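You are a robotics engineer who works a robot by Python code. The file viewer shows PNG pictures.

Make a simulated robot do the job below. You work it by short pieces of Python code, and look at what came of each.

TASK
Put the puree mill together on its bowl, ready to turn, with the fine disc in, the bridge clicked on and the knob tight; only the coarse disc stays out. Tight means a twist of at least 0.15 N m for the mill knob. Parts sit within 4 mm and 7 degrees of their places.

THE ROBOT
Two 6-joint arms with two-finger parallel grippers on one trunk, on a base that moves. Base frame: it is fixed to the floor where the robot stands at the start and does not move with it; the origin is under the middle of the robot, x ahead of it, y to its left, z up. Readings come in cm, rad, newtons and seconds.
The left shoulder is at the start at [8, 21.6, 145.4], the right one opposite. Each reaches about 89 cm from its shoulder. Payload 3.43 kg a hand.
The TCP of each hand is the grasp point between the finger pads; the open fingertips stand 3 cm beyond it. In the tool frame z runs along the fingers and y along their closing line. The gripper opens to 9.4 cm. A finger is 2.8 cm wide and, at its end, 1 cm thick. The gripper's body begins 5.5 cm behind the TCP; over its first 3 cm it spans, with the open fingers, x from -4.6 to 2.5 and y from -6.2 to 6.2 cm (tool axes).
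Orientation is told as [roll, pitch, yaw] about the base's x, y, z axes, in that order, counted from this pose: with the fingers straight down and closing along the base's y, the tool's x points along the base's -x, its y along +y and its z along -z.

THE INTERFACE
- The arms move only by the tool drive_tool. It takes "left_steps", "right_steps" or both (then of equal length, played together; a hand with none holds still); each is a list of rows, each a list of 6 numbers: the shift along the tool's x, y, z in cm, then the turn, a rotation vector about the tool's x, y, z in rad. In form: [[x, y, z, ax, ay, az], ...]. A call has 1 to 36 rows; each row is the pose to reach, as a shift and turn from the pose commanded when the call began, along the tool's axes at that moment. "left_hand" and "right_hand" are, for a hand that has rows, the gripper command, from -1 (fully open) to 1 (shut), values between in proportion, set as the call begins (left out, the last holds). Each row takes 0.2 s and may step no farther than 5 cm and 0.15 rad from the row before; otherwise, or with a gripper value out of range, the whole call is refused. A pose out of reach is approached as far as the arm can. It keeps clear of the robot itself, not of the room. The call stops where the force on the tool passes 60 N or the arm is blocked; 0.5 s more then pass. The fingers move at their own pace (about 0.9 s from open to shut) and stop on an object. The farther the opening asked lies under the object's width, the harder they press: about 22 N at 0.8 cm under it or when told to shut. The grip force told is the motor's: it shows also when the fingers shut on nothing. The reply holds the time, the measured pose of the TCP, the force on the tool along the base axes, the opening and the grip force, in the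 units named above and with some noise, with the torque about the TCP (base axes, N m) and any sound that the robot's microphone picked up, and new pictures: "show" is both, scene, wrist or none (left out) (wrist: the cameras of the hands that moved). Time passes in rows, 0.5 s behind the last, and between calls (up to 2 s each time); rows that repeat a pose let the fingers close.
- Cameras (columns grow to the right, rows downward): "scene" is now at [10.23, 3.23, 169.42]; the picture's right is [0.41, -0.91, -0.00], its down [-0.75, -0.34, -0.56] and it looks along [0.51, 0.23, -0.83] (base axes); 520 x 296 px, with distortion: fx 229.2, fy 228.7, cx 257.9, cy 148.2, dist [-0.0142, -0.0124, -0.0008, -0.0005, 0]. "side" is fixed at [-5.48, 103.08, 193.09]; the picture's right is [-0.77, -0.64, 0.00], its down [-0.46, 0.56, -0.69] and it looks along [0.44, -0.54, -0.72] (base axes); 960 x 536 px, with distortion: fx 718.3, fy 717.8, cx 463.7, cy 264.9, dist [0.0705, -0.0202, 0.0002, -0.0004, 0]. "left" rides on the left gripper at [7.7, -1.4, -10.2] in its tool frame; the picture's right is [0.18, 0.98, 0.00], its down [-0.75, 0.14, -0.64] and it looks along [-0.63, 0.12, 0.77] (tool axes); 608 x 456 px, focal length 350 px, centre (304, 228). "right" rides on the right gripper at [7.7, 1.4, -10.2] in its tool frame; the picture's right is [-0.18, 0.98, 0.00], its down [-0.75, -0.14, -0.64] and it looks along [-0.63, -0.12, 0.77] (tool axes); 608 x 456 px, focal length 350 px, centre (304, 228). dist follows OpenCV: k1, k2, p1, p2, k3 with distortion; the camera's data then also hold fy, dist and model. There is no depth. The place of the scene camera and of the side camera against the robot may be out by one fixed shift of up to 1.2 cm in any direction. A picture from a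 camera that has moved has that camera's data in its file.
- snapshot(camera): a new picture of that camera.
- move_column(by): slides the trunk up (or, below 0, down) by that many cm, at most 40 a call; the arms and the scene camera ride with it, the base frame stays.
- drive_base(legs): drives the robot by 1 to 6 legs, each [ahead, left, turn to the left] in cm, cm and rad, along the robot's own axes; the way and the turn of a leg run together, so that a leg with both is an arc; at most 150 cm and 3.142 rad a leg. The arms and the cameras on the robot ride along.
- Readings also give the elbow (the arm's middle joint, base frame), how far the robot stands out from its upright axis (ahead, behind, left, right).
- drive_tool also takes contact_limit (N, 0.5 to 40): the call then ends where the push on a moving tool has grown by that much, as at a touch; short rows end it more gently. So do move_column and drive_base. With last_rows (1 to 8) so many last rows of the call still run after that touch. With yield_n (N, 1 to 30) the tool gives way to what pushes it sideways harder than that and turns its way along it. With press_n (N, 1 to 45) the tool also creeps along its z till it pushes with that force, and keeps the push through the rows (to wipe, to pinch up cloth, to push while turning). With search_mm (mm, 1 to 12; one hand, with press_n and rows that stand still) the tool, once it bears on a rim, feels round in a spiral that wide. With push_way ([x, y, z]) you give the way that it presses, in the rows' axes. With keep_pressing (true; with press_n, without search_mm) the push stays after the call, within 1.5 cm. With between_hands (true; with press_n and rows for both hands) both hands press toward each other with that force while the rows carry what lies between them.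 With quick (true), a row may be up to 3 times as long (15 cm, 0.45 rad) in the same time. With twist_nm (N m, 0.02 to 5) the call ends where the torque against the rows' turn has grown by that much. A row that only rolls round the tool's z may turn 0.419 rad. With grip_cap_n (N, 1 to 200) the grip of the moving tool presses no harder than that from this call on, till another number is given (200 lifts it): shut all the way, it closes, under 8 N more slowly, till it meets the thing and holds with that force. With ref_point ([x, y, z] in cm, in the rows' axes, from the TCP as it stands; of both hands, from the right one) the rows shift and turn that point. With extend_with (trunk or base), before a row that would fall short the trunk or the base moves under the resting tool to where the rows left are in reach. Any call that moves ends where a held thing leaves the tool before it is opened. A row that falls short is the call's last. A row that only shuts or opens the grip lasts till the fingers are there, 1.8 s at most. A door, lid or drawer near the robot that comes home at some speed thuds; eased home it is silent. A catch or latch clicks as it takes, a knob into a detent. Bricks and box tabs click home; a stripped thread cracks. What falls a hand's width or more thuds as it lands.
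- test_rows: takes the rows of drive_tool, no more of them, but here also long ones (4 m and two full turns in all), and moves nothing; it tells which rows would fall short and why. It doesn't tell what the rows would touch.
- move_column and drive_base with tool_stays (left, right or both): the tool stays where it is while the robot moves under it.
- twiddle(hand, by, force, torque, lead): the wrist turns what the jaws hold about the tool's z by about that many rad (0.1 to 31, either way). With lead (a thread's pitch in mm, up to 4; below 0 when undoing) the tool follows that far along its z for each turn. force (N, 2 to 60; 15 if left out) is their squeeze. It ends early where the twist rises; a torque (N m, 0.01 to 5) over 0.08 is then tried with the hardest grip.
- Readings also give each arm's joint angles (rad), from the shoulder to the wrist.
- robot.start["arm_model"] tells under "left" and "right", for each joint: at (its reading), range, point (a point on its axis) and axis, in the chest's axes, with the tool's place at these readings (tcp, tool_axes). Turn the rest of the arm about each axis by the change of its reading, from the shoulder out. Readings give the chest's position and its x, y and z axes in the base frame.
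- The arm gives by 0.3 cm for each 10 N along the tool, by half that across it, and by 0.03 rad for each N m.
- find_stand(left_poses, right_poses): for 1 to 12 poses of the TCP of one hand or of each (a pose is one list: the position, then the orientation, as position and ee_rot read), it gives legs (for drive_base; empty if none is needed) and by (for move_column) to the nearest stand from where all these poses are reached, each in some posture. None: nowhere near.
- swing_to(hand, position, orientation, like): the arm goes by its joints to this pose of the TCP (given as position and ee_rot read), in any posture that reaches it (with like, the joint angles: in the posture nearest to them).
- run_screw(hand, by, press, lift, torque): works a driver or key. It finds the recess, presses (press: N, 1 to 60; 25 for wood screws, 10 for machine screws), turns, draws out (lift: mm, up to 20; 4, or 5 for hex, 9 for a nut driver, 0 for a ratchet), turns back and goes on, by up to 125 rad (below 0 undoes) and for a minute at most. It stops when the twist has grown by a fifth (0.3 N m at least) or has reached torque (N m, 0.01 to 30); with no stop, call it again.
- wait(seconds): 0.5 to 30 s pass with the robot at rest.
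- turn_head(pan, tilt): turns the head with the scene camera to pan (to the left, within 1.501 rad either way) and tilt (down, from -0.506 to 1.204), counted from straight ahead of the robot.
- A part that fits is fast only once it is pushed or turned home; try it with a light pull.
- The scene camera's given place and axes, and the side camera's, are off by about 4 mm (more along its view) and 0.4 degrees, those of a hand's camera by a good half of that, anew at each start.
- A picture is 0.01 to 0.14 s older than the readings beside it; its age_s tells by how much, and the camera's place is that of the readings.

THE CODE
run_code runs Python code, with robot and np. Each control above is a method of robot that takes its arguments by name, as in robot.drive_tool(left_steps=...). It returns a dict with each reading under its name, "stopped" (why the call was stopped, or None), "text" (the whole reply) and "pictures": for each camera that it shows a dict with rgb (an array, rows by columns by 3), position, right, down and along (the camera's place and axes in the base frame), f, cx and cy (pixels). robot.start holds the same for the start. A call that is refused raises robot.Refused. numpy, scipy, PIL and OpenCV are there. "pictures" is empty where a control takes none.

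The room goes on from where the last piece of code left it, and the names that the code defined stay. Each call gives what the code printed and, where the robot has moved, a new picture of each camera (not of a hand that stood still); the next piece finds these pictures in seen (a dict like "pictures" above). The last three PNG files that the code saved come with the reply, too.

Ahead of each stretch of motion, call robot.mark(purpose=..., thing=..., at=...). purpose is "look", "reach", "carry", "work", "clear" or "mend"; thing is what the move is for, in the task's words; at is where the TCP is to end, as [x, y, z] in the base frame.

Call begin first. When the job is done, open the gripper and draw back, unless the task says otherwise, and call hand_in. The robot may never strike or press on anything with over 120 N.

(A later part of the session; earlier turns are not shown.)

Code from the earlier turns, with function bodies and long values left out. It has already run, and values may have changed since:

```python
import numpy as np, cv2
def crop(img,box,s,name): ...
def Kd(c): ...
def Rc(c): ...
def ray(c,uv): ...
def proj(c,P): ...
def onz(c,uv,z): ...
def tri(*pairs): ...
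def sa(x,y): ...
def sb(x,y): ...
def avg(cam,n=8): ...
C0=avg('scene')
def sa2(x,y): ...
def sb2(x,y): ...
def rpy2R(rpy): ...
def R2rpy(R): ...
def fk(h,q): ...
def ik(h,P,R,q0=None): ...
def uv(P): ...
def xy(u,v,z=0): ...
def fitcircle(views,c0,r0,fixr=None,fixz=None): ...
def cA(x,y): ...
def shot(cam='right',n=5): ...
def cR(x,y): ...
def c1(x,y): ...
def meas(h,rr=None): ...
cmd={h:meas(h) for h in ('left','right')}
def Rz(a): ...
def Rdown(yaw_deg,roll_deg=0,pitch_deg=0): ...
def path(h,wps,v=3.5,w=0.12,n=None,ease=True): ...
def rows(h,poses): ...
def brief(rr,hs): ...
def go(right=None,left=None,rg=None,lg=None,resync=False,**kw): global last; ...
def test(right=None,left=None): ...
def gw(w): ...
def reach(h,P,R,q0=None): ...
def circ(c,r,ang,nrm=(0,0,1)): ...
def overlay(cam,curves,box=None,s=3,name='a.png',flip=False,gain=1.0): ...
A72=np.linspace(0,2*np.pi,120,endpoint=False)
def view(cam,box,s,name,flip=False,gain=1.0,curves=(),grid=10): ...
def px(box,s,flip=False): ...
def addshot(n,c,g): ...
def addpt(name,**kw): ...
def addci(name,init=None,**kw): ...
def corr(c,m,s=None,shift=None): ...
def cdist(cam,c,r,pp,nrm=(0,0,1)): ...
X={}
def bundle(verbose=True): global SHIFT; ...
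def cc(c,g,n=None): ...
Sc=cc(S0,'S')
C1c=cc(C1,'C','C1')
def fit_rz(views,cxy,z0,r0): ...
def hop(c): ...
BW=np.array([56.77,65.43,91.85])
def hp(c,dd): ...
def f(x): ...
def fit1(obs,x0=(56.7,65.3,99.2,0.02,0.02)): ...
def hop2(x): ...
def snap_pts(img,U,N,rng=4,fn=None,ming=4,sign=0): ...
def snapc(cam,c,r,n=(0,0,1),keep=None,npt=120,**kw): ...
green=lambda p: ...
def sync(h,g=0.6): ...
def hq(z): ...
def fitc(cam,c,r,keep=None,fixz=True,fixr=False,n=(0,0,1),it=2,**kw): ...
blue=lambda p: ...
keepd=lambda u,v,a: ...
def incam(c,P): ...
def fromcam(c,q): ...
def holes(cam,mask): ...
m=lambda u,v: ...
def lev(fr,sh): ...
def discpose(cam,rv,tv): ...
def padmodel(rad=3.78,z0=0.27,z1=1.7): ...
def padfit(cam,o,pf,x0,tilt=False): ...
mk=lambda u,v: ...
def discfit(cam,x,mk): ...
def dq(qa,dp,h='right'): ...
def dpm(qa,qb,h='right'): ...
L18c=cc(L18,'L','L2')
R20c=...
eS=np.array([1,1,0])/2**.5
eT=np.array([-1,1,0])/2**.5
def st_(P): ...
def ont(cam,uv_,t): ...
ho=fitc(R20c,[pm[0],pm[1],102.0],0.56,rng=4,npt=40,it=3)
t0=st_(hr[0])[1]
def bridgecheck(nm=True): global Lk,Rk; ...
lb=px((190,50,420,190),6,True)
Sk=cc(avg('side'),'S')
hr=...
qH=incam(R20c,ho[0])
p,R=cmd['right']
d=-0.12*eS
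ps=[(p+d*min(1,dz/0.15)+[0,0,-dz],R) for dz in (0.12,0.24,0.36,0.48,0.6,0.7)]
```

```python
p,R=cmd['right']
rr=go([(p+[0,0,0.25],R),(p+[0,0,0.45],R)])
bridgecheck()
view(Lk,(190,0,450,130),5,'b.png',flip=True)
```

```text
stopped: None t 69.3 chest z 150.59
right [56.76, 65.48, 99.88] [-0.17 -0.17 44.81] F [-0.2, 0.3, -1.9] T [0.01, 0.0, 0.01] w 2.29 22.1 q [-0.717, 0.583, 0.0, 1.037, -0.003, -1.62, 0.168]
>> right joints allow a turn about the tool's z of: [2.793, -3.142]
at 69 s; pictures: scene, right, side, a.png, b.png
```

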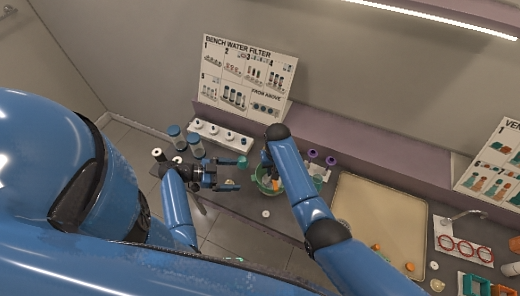

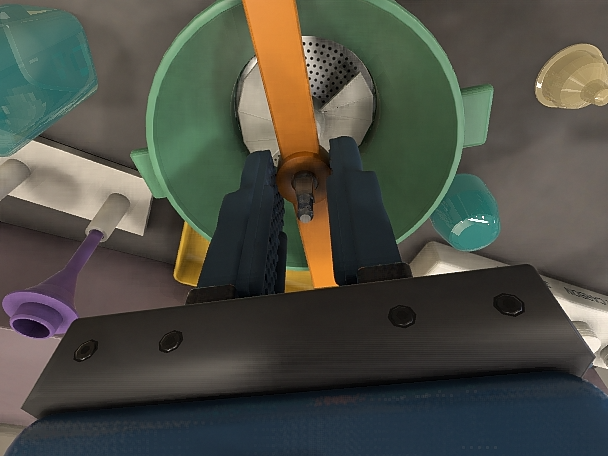

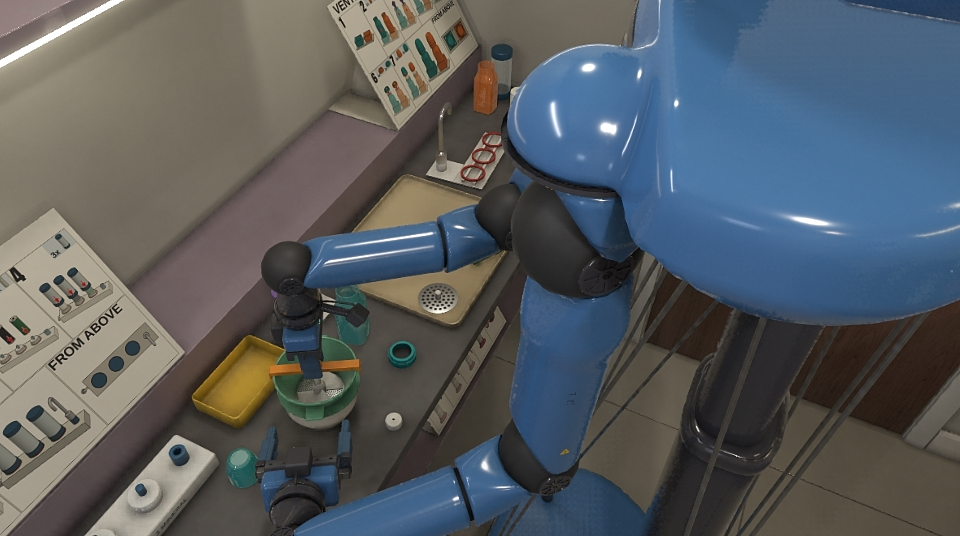

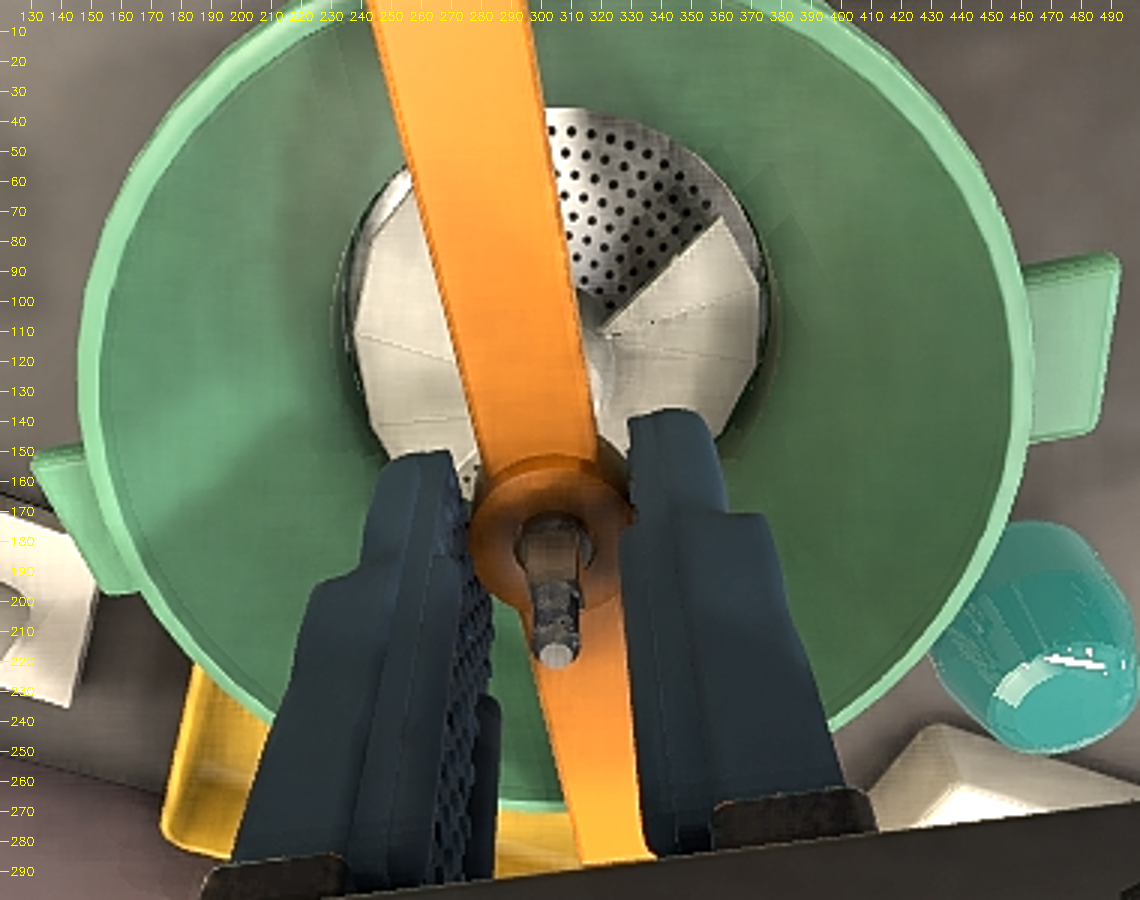

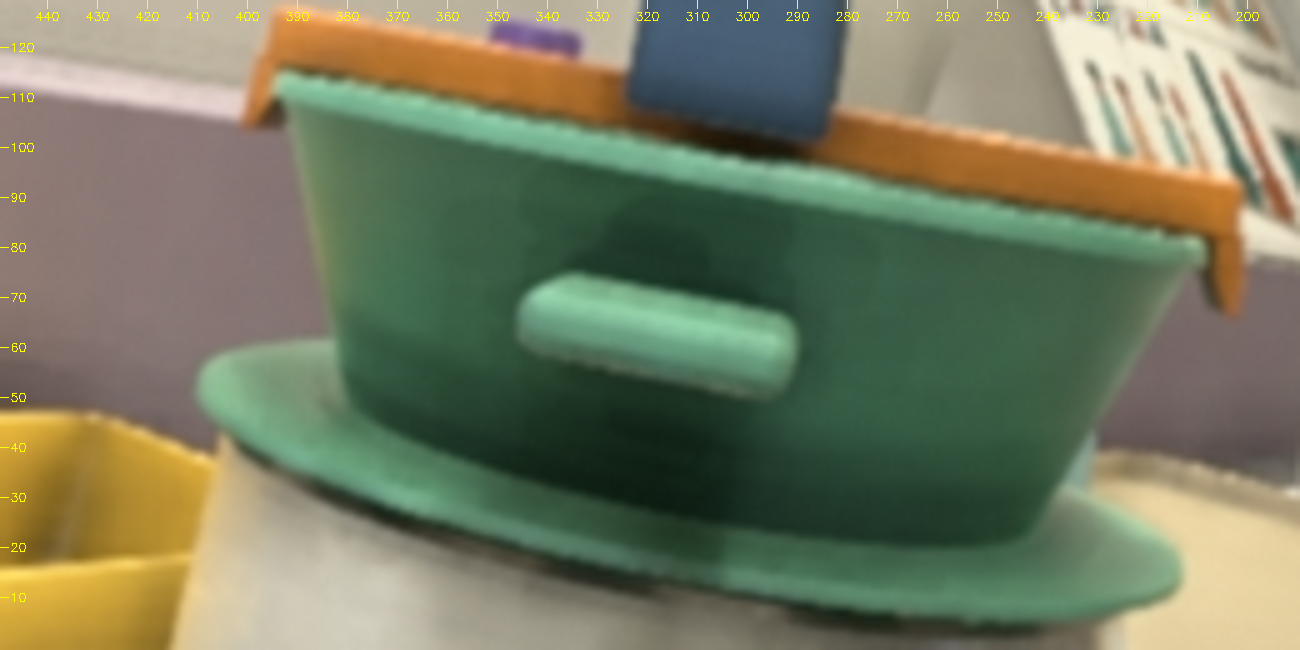

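```python
p,R=cmd['right']; d=-0.1*eT
rr=go([(p+d*min(1,dz/0.2)+[0,0,-dz],R) for dz in (0.2,0.35,0.5,0.62)],contact_limit=4)
s14=px((455,205,535,275),14)
for z in (86.4,86.6): print(z,[onz(Sc,s14(*q),z).round(2) for q in [(503,583),(590,531),(665,593),(578,648),(581,583)]])
print('arm',[onz(Sc,s14(*q),85.9).round(2) for q in [(222,770),(275,822),(505,617),(555,657)]])
print('handle',tri((Sc,s14(294,610)),(cc(C0,'C','C0'),sb(482,492)),(C1c,c1(953,811))))
print('knob',tri((Sc,s14(717,218)),(cc(C0,'C','C0'),sb(718,573))))
print(X['crankhole'])
```

```text
stopped: None t 70.4 chest z 150.6
right [56.9, 65.49, 99.48] [-0.17 -0.17 44.81] F [-0.6, 0.0, 3.5] T [-0.04, 0.03, -0.04] w 2.29 21.5 q [-0.717, 0.588, 0.0, 1.016, -0.003, -1.604, 0.168]
>> right joints allow a turn about the tool's z of: [2.793, -3.142]
86.4 [array([58.32, 16.58, 86.4 ]), array([58.  , 14.86, 86.4 ]), array([56.31, 15.19, 86.4 ]), array([56.6 , 16.95, 86.4 ]), array([57.41, 15.83, 86.4 ])]
86.6 [array([58.2 , 16.74, 86.6 ]), array([57.88, 15.02, 86.6 ]), array([56.19, 15.36, 86.6 ]), array([56.49, 17.11, 86.6 ]), array([57.3 , 15.99, 86.6 ])]
arm [array([59.4 , 21.95, 85.9 ]), array([58.12, 22.28, 85.9 ]), array([58.15, 16.73, 85.9 ]), array([57.04, 16.92, 85.9 ])]
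handle (array([58.582, 21.408, 89.398]), array([0.052, 0.05 , 0.038]))
knob (array([60.33 ,  8.71 , 87.142]), array([0.043, 0.043]))
[57.318 15.981 86.611]
at 70 s; pictures: scene, right, side
```

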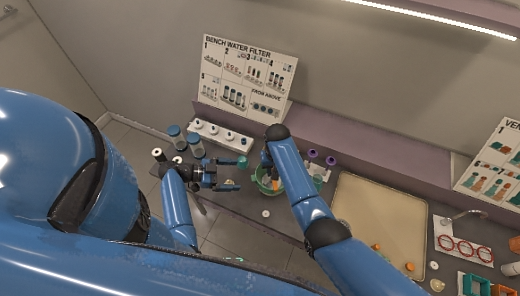

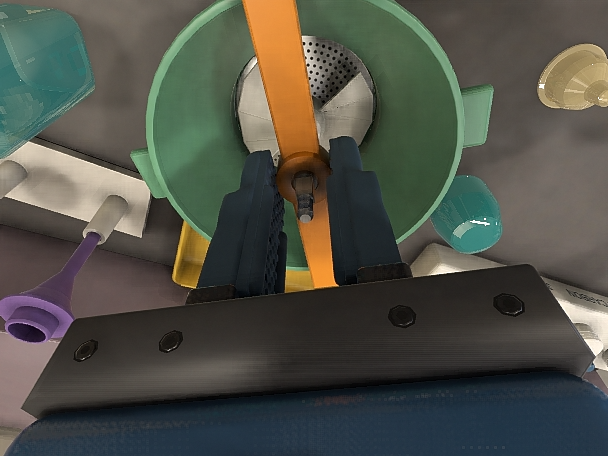

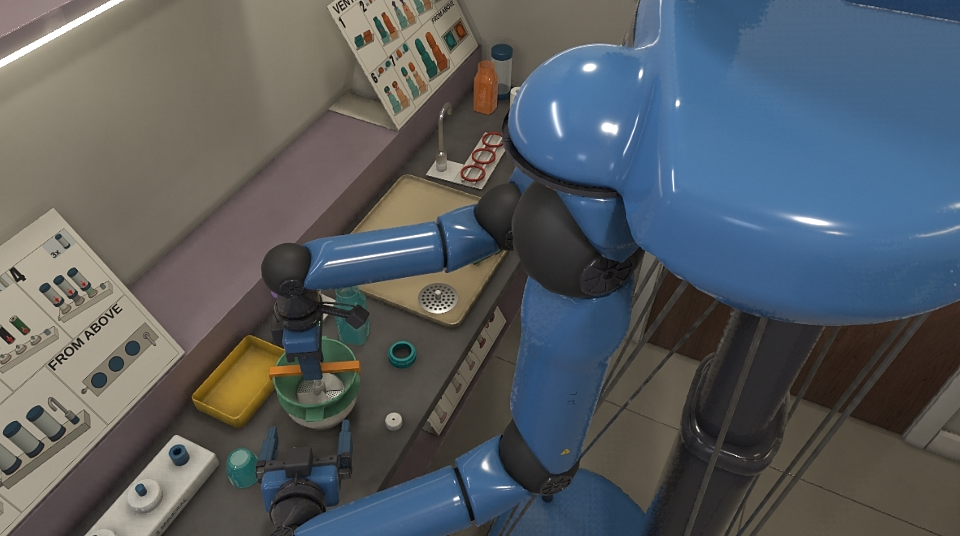

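```python
sync('right',0.6);p,R=cmd['right']
Rc_=Rdown(-13);Pc=np.array([58.58,21.41,96.0])
wps=[(p+[0,0,4.0],R),(np.array([56.6,62,104.6]),Rdown(41)),(np.array([56.5,47,102.5]),Rdown(22)),(np.array([57.8,28,98.8]),Rdown(-5)),(Pc,Rc_)]
ps=path('right',wps,v=3.8);print(len(ps))
t=robot.test_rows(right_steps=rows('right',ps+[(Pc+[0,0,-3.5],Rc_),(Pc+[0,0,-6.4],Rc_)]))['text'];print(t)
if 'every row' in t:
    robot.mark(purpose='clear',thing='bridge',at=list(p+[0,0,4]))
    rr=go([cmd['right']],rg=gw(3.8))
    robot.mark(purpose='reach',thing='crank',at=[58.58,21.41,89.6])
    rr=go(ps)
    R22=shot('right');R22c=cc(R22,'R');L22=shot('left');L22c=cc(L22,'L','L2');S22=avg('side')
    view(R22c,(170,50,370,190),7,'a.png',curves=[np.array([[58.58,21.41,89.4],[57.3,15.98,86.55]])])
    view(L22c,(190,0,450,170),5,'b.png',flip=True,curves=[86.41*eS+6.12*eT+np.outer(np.arange(92,101,0.5),[0,0,1])])
    view(cc(S22,'S'),(260,335,370,435),9,'c.png')
```

```text
16
every row is in reach
stopped: None t 71.4 chest z 150.59
right [56.83, 65.64, 99.28] [-0.17 -0.06 44.81] F [-0.2, -0.5, -0.2] T [-0.02, -0.03, 0.03] w 3.79 0.1 q [-0.717, 0.588, 0.0, 1.011, -0.003, -1.599, 0.168]
>> right joints allow a turn about the tool's z of: [2.793, -3.142]
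stopped: None t 75.0 chest z 150.59
right [58.47, 21.47, 95.77] [  0.06   0.57 -12.95] F [0.6, 0.5, -0.3] T [0.0, 0.0, -0.02] w 3.79 0.1 q [0.216, -0.044, 0.0, 1.794, 0.002, -1.759, 0.241]
>> right joints allow a turn about the tool's z of: [2.618, -3.142]
at 75 s; pictures: scene, right, side, a.png, b.png, c.png
```

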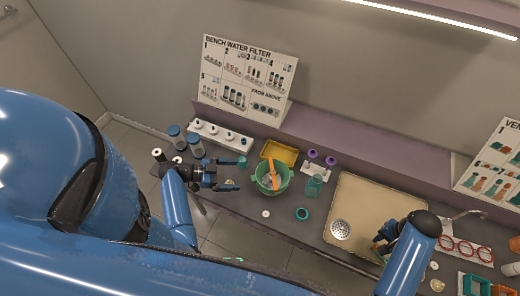

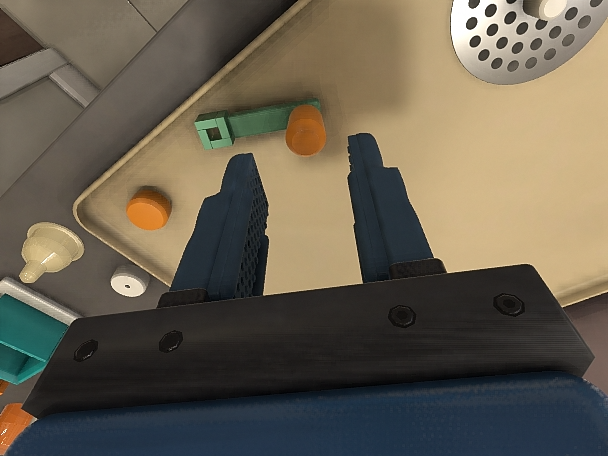

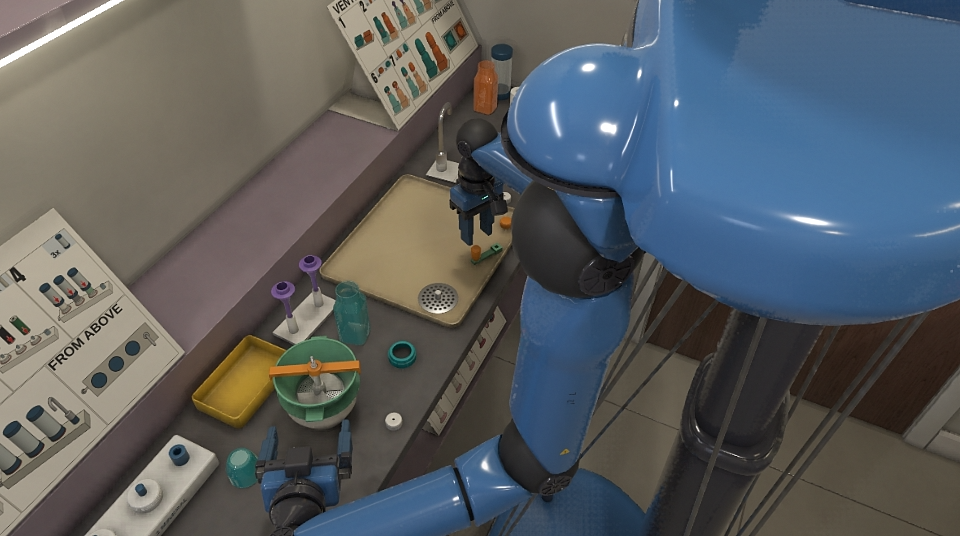

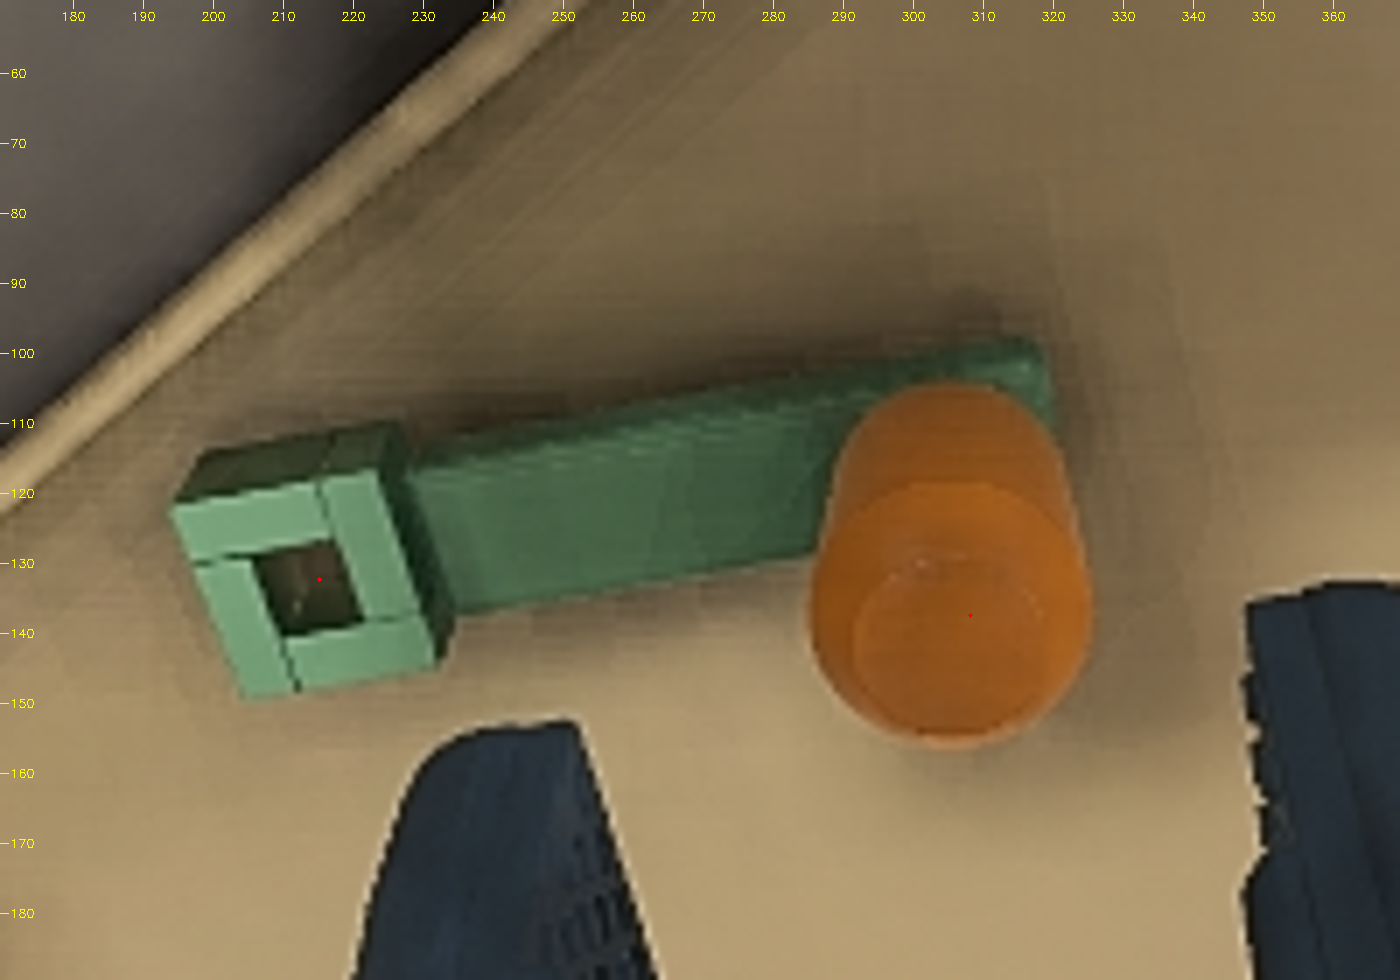

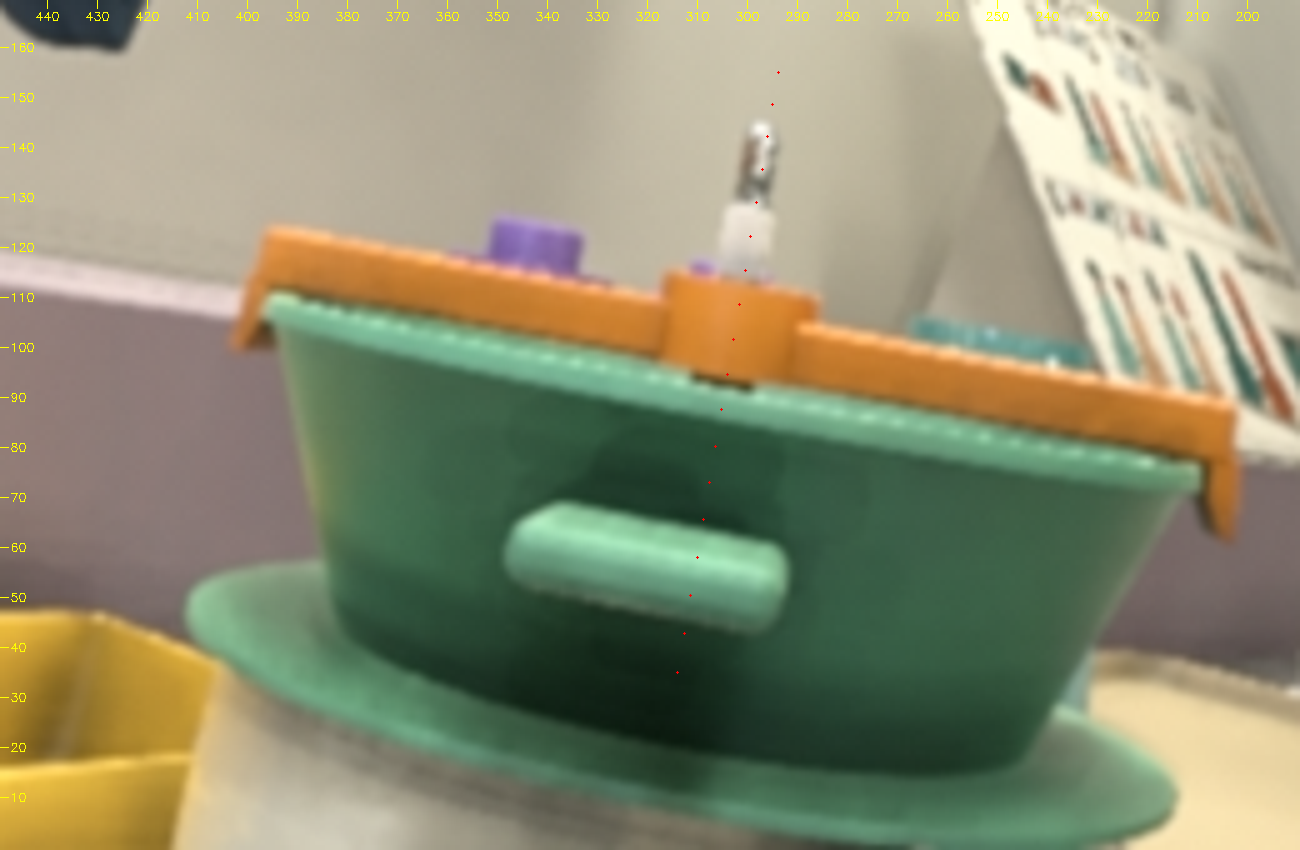

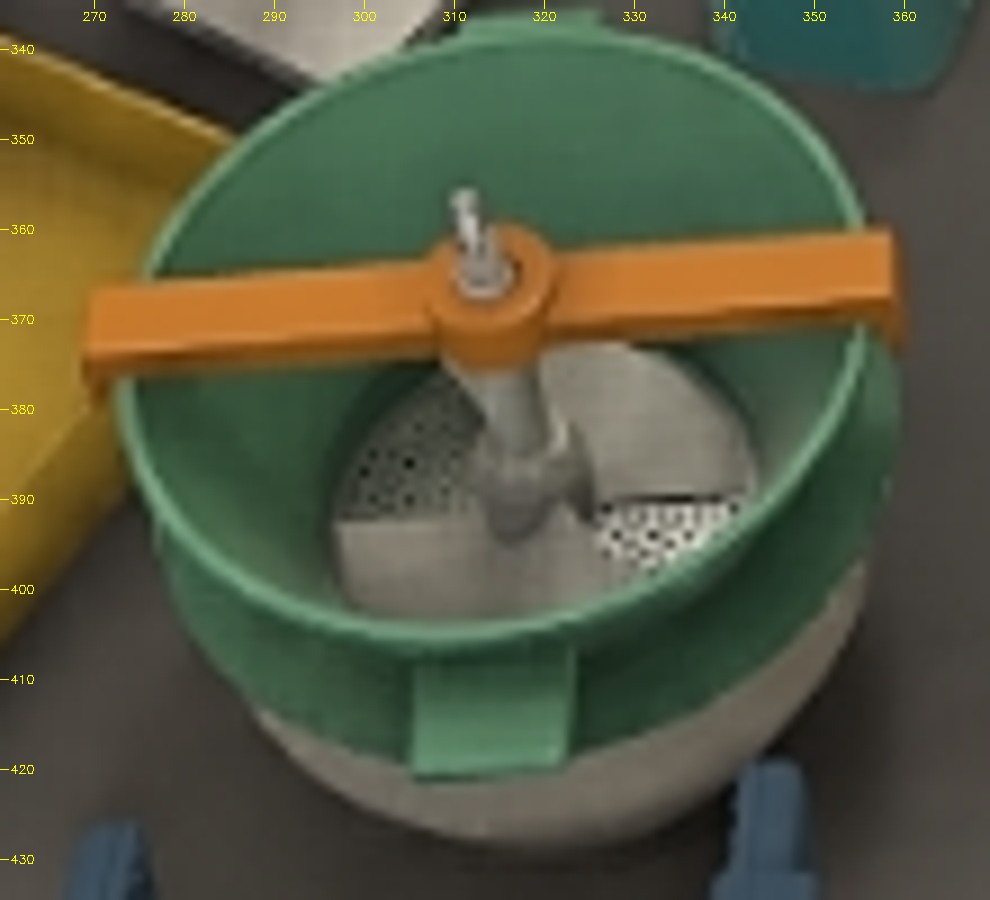

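```python
r22=px((170,50,370,190),7)
hubpx=[(169,506),(377,469),(438,662),(243,700)];holepx=[(252,554),(335,538),(364,621),(283,637)]
H=np.array([onz(R22c,r22(*q),86.5) for q in hubpx]);Hh=np.array([onz(R22c,r22(*q),86.5) for q in holepx])
print(H,H.mean(0),np.linalg.norm(H-np.roll(H,1,0),axis=1),np.linalg.norm(Hh-np.roll(Hh,1,0),axis=1),Hh.mean(0))
print('dir',[np.degrees(np.arctan2(*(H[j]-H[i])[[1,0]])) for i,j in ((0,1),(3,2),(0,3),(1,2))])
print('hub foot',[onz(R22c,r22(*q),85.4).round(2) for q in [(203,452),(398,423)]])
print('arm edge',[onz(R22c,r22(*q),86.0).round(2) for q in [(455,615),(818,553)]])
for z in (88.6,89.0,89.4):
    print(z,fitcircle([(R22c,[r22(*q) for q in [(808,615),(830,540),(950,482),(1065,535),(1091,610),(1050,705),(945,748),(850,712)]])],[58.6,21.3,z],1,fixz=z), onz(R22c,r22(950,645),z+0.3))
for z in (86,86.4):print(z,fitcircle([(R22c,[r22(*q) for q in [(838,462),(875,405),(950,383),(1025,402),(1062,455)]])],[58.6,21.3,z],1,fixz=z))
view(R22c,(110,170,190,245),10,'a.png',curves=[circ([60.33,8.71,87.14],1.3,A72[::3])])
view(L22c,(80,0,160,50),14,'b.png',flip=True)
```

```text
[[56.27  15.167 86.5  ]
 [56.691 16.923 86.5  ]
 [58.373 16.492 86.5  ]
 [58.002 14.734 86.5  ]] [57.334 15.829 86.5  ] [1.785 1.806 1.737 1.796] [0.761 0.736 0.754 0.736] [57.348 15.835 86.5  ]
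dir [np.float64(76.54580264481417), np.float64(78.07920811309448), np.float64(-14.028827148601867), np.float64(-14.390114026028646)]
hub foot [array([56.25, 15.2 , 85.4 ]), array([56.71, 16.89, 85.4 ])]
arm edge [array([58.22, 16.66, 86.  ]), array([58.98, 19.83, 86.  ])]
88.6 (array([58.884, 21.105, 88.6  ]), np.float64(1.0853755619900143), np.float64(0.009913512904054044)) [58.952 21.088 88.9  ]
89.0 (array([58.714, 21.18 , 89.   ]), np.float64(1.060622955212055), np.float64(0.009687429605697401)) [58.778 21.165 89.3  ]
89.4 (array([58.544, 21.255, 89.4  ]), np.float64(1.0358703484312746), np.float64(0.009461346307342265)) [58.604 21.242 89.7  ]
86 (array([58.997, 21.072, 86.   ]), np.float64(1.0103125876016268), np.float64(0.015005389265770398))
86.4 (array([58.847, 21.138, 86.4  ]), np.float64(0.9902463515413606), np.float64(0.014707361355513694))
at 75 s; pictures: a.png, b.png
```

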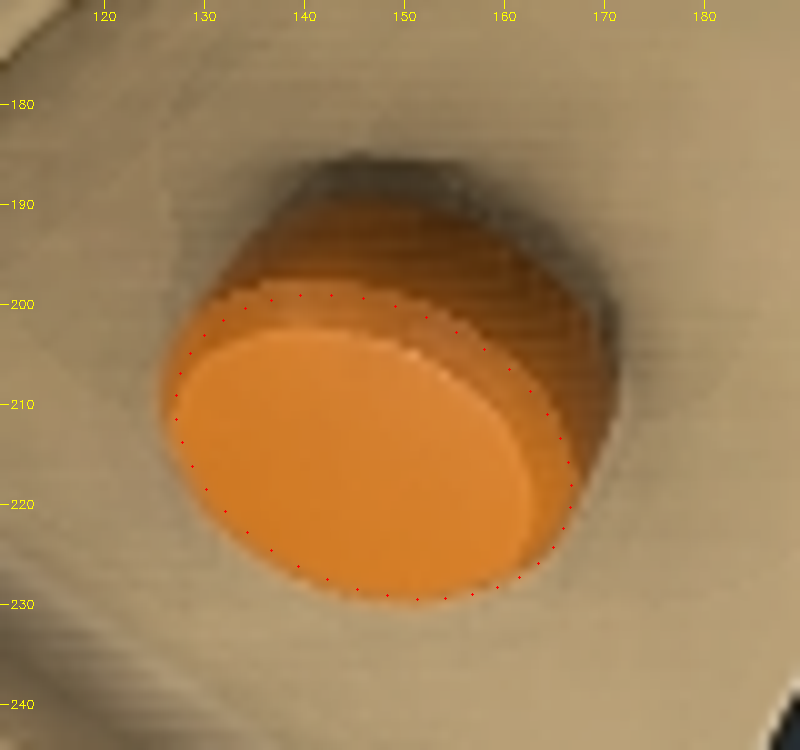

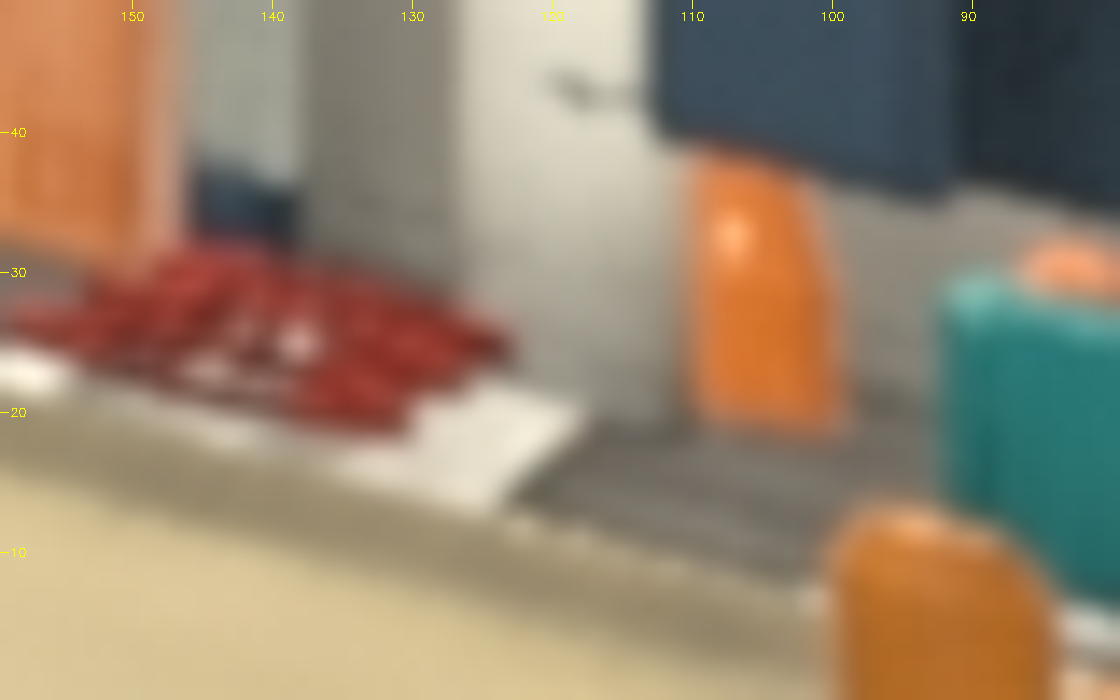

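```python
sync('right',0.6)
Rc_=Rdown(-13.7);Pg=np.array([58.72,21.2,89.7])
rr=go(path('right',[(Pg+[0,0,3.2],Rc_),(Pg,Rc_)],v=2.2))
if not rr['stopped'] and np.linalg.norm(rr['right_contact_force'])<3:
    rr=go([cmd['right']],rg=1)
R23=shot('right');R23c=cc(R23,'R')
view(R23c,(140,110,380,250),6,'a.png',curves=[H])
```

```text
stopped: None t 76.3 chest z 150.59
right [58.89, 21.2, 89.64] [ -0.06  -0.06 -13.98] F [0.3, -1.0, 0.1] T [0.0, -0.01, -0.01] w 3.79 0.1 q [0.222, -0.037, 0.0, 1.593, -0.002, -1.557, 0.253]
>> right joints allow a turn about the tool's z of: [2.618, -3.142]
stopped: None t 77.3 chest z 150.59
right [58.93, 21.19, 89.62] [ -0.06  -0.06 -13.98] F [-0.2, 0.5, 1.5] T [0.01, -0.02, 0.0] w 1.99 22.5 q [0.223, -0.035, 0.0, 1.593, -0.002, -1.557, 0.251]
>> right joints allow a turn about the tool's z of: [2.618, -3.142]
at 77 s; pictures: scene, right, side, a.png
```

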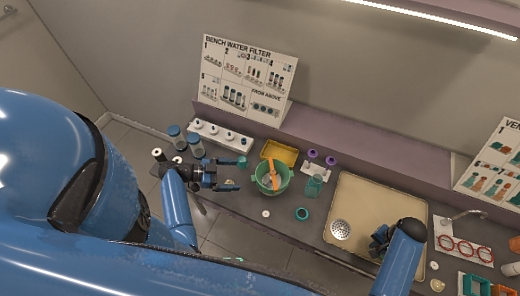

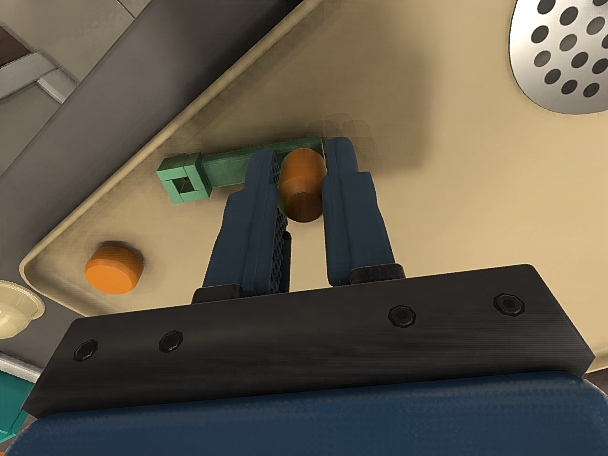

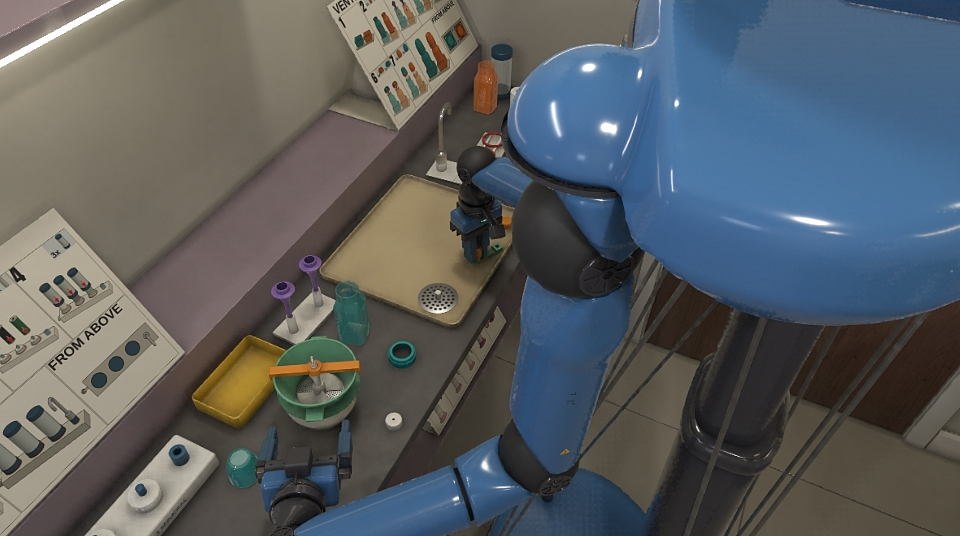

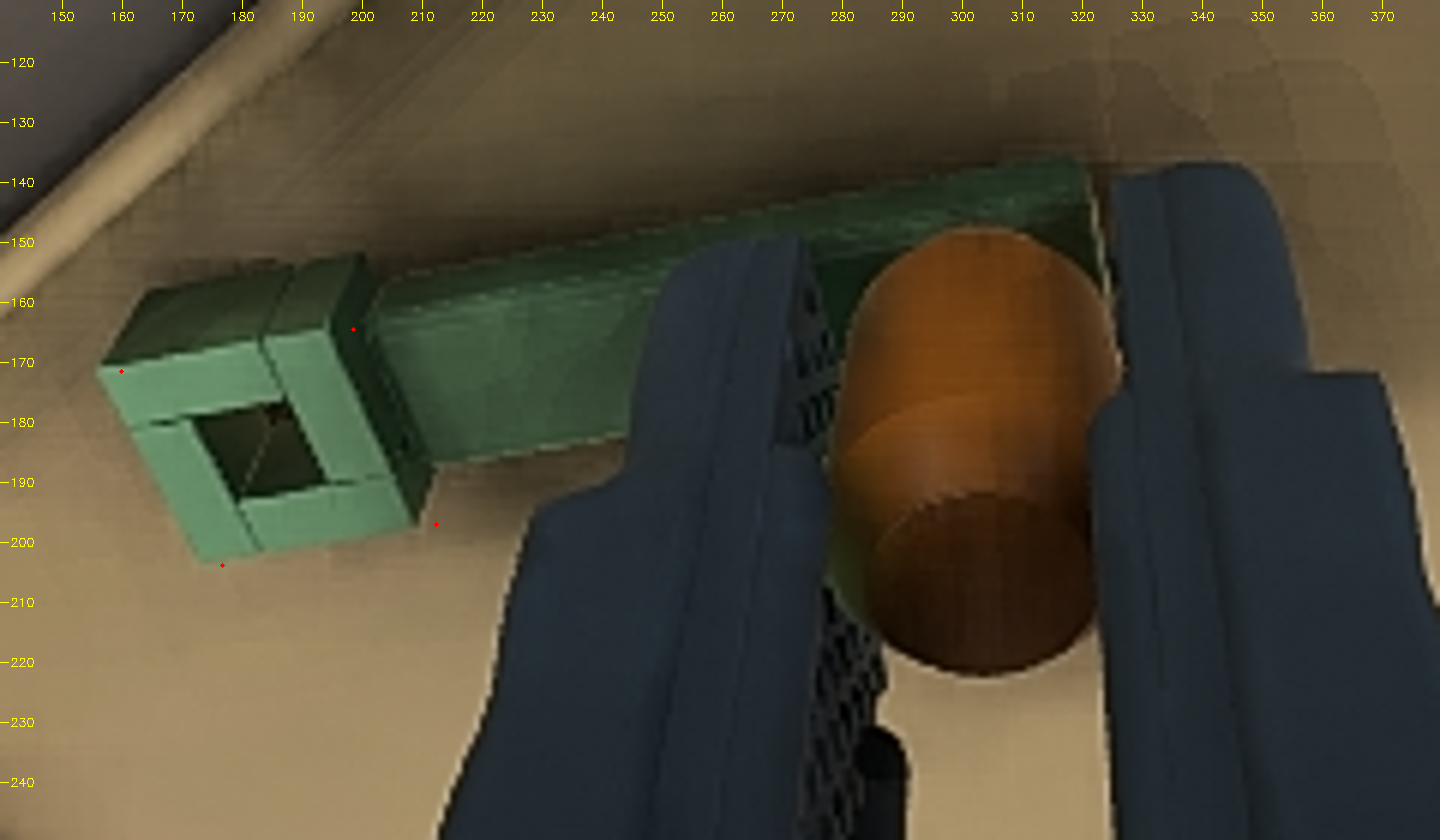

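```python
r23=px((140,110,380,250),6)
hub23=[(96,368),(328,329),(419,524),(200,565)];hole23=[(189,418),(286,399),(327,483),(237,501)]
H3=np.array([onz(R23c,r23(*q),86.5) for q in hub23]);Hh3=np.array([onz(R23c,r23(*q),86.5) for q in hole23])
print(H3.mean(0),Hh3.mean(0),np.linalg.norm(H3-np.roll(H3,1,0),axis=1),[np.degrees(np.arctan2(*(H3[j]-H3[i])[[1,0]])).round(1) for i,j in ((0,1),(3,2),(0,3),(1,2))])
qHub=incam(R23c,(H3.mean(0)+Hh3.mean(0))/2)
sync('right',0.7);p,R=cmd['right']
hubT=R.T@((H3.mean(0)+Hh3.mean(0))/2-p);print(hubT)
Rk_=Rdown(45.5); tgt=86.47*eS+6.2*eT+np.array([0,0,102.0]); Pk=tgt-Rk_@hubT; print(Pk)
wps=[(p+[0,0,4],R),(np.array([58.3,30,98.5]),Rdown(-3)),(np.array([56.3,49,104]),Rdown(22)),(np.array([53.6,65,106.8]),Rdown(41)),(Pk,Rk_)]
ps=path('right',wps,v=3.6);print(len(ps))
t=robot.test_rows(right_steps=rows('right',ps))['text'];print(t)
if 'every row' in t:
    robot.mark(purpose='carry',thing='crank',at=list(Pk-[0,0,3.3]))
    rr=go(ps)
    R24c=cc(shot('right'),'R');L24c=cc(shot('left'),'L','L2')
    view(R24c,(130,90,290,230),9,'a.png',gain=1.2)
    view(L24c,(250,90,350,200),10,'b.png',flip=True,curves=[86.47*eS+6.2*eT+np.outer(np.arange(97,103,0.5),[0,0,1])])
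    print(st_(fromcam(R24c,qHub)))
```

```text
[57.26  15.681 86.5  ] [57.26  15.665 86.5  ] [1.816 1.799 1.753 1.839] [np.float64(75.8), np.float64(77.7), np.float64(-14.1), np.float64(-12.8)]
[ 0.237 -5.742  3.148]
[ 52.83   69.721 105.148]
18
every row is in reach
stopped: None t 81.3 chest z 150.59
right [52.54, 69.75, 105.25] [ 0.11 -0.23 45.38] F [-0.4, -0.2, -0.1] T [0.02, 0.02, 0.04] w 1.98 22.5 q [-0.819, 0.63, 0.0, 1.124, 0.002, -1.749, 0.257]
>> right joints allow a turn about the tool's z of: [2.618, -3.142]
[ 86.53    6.601 101.906]
at 81 s; pictures: scene, right, side, a.png, b.png
```

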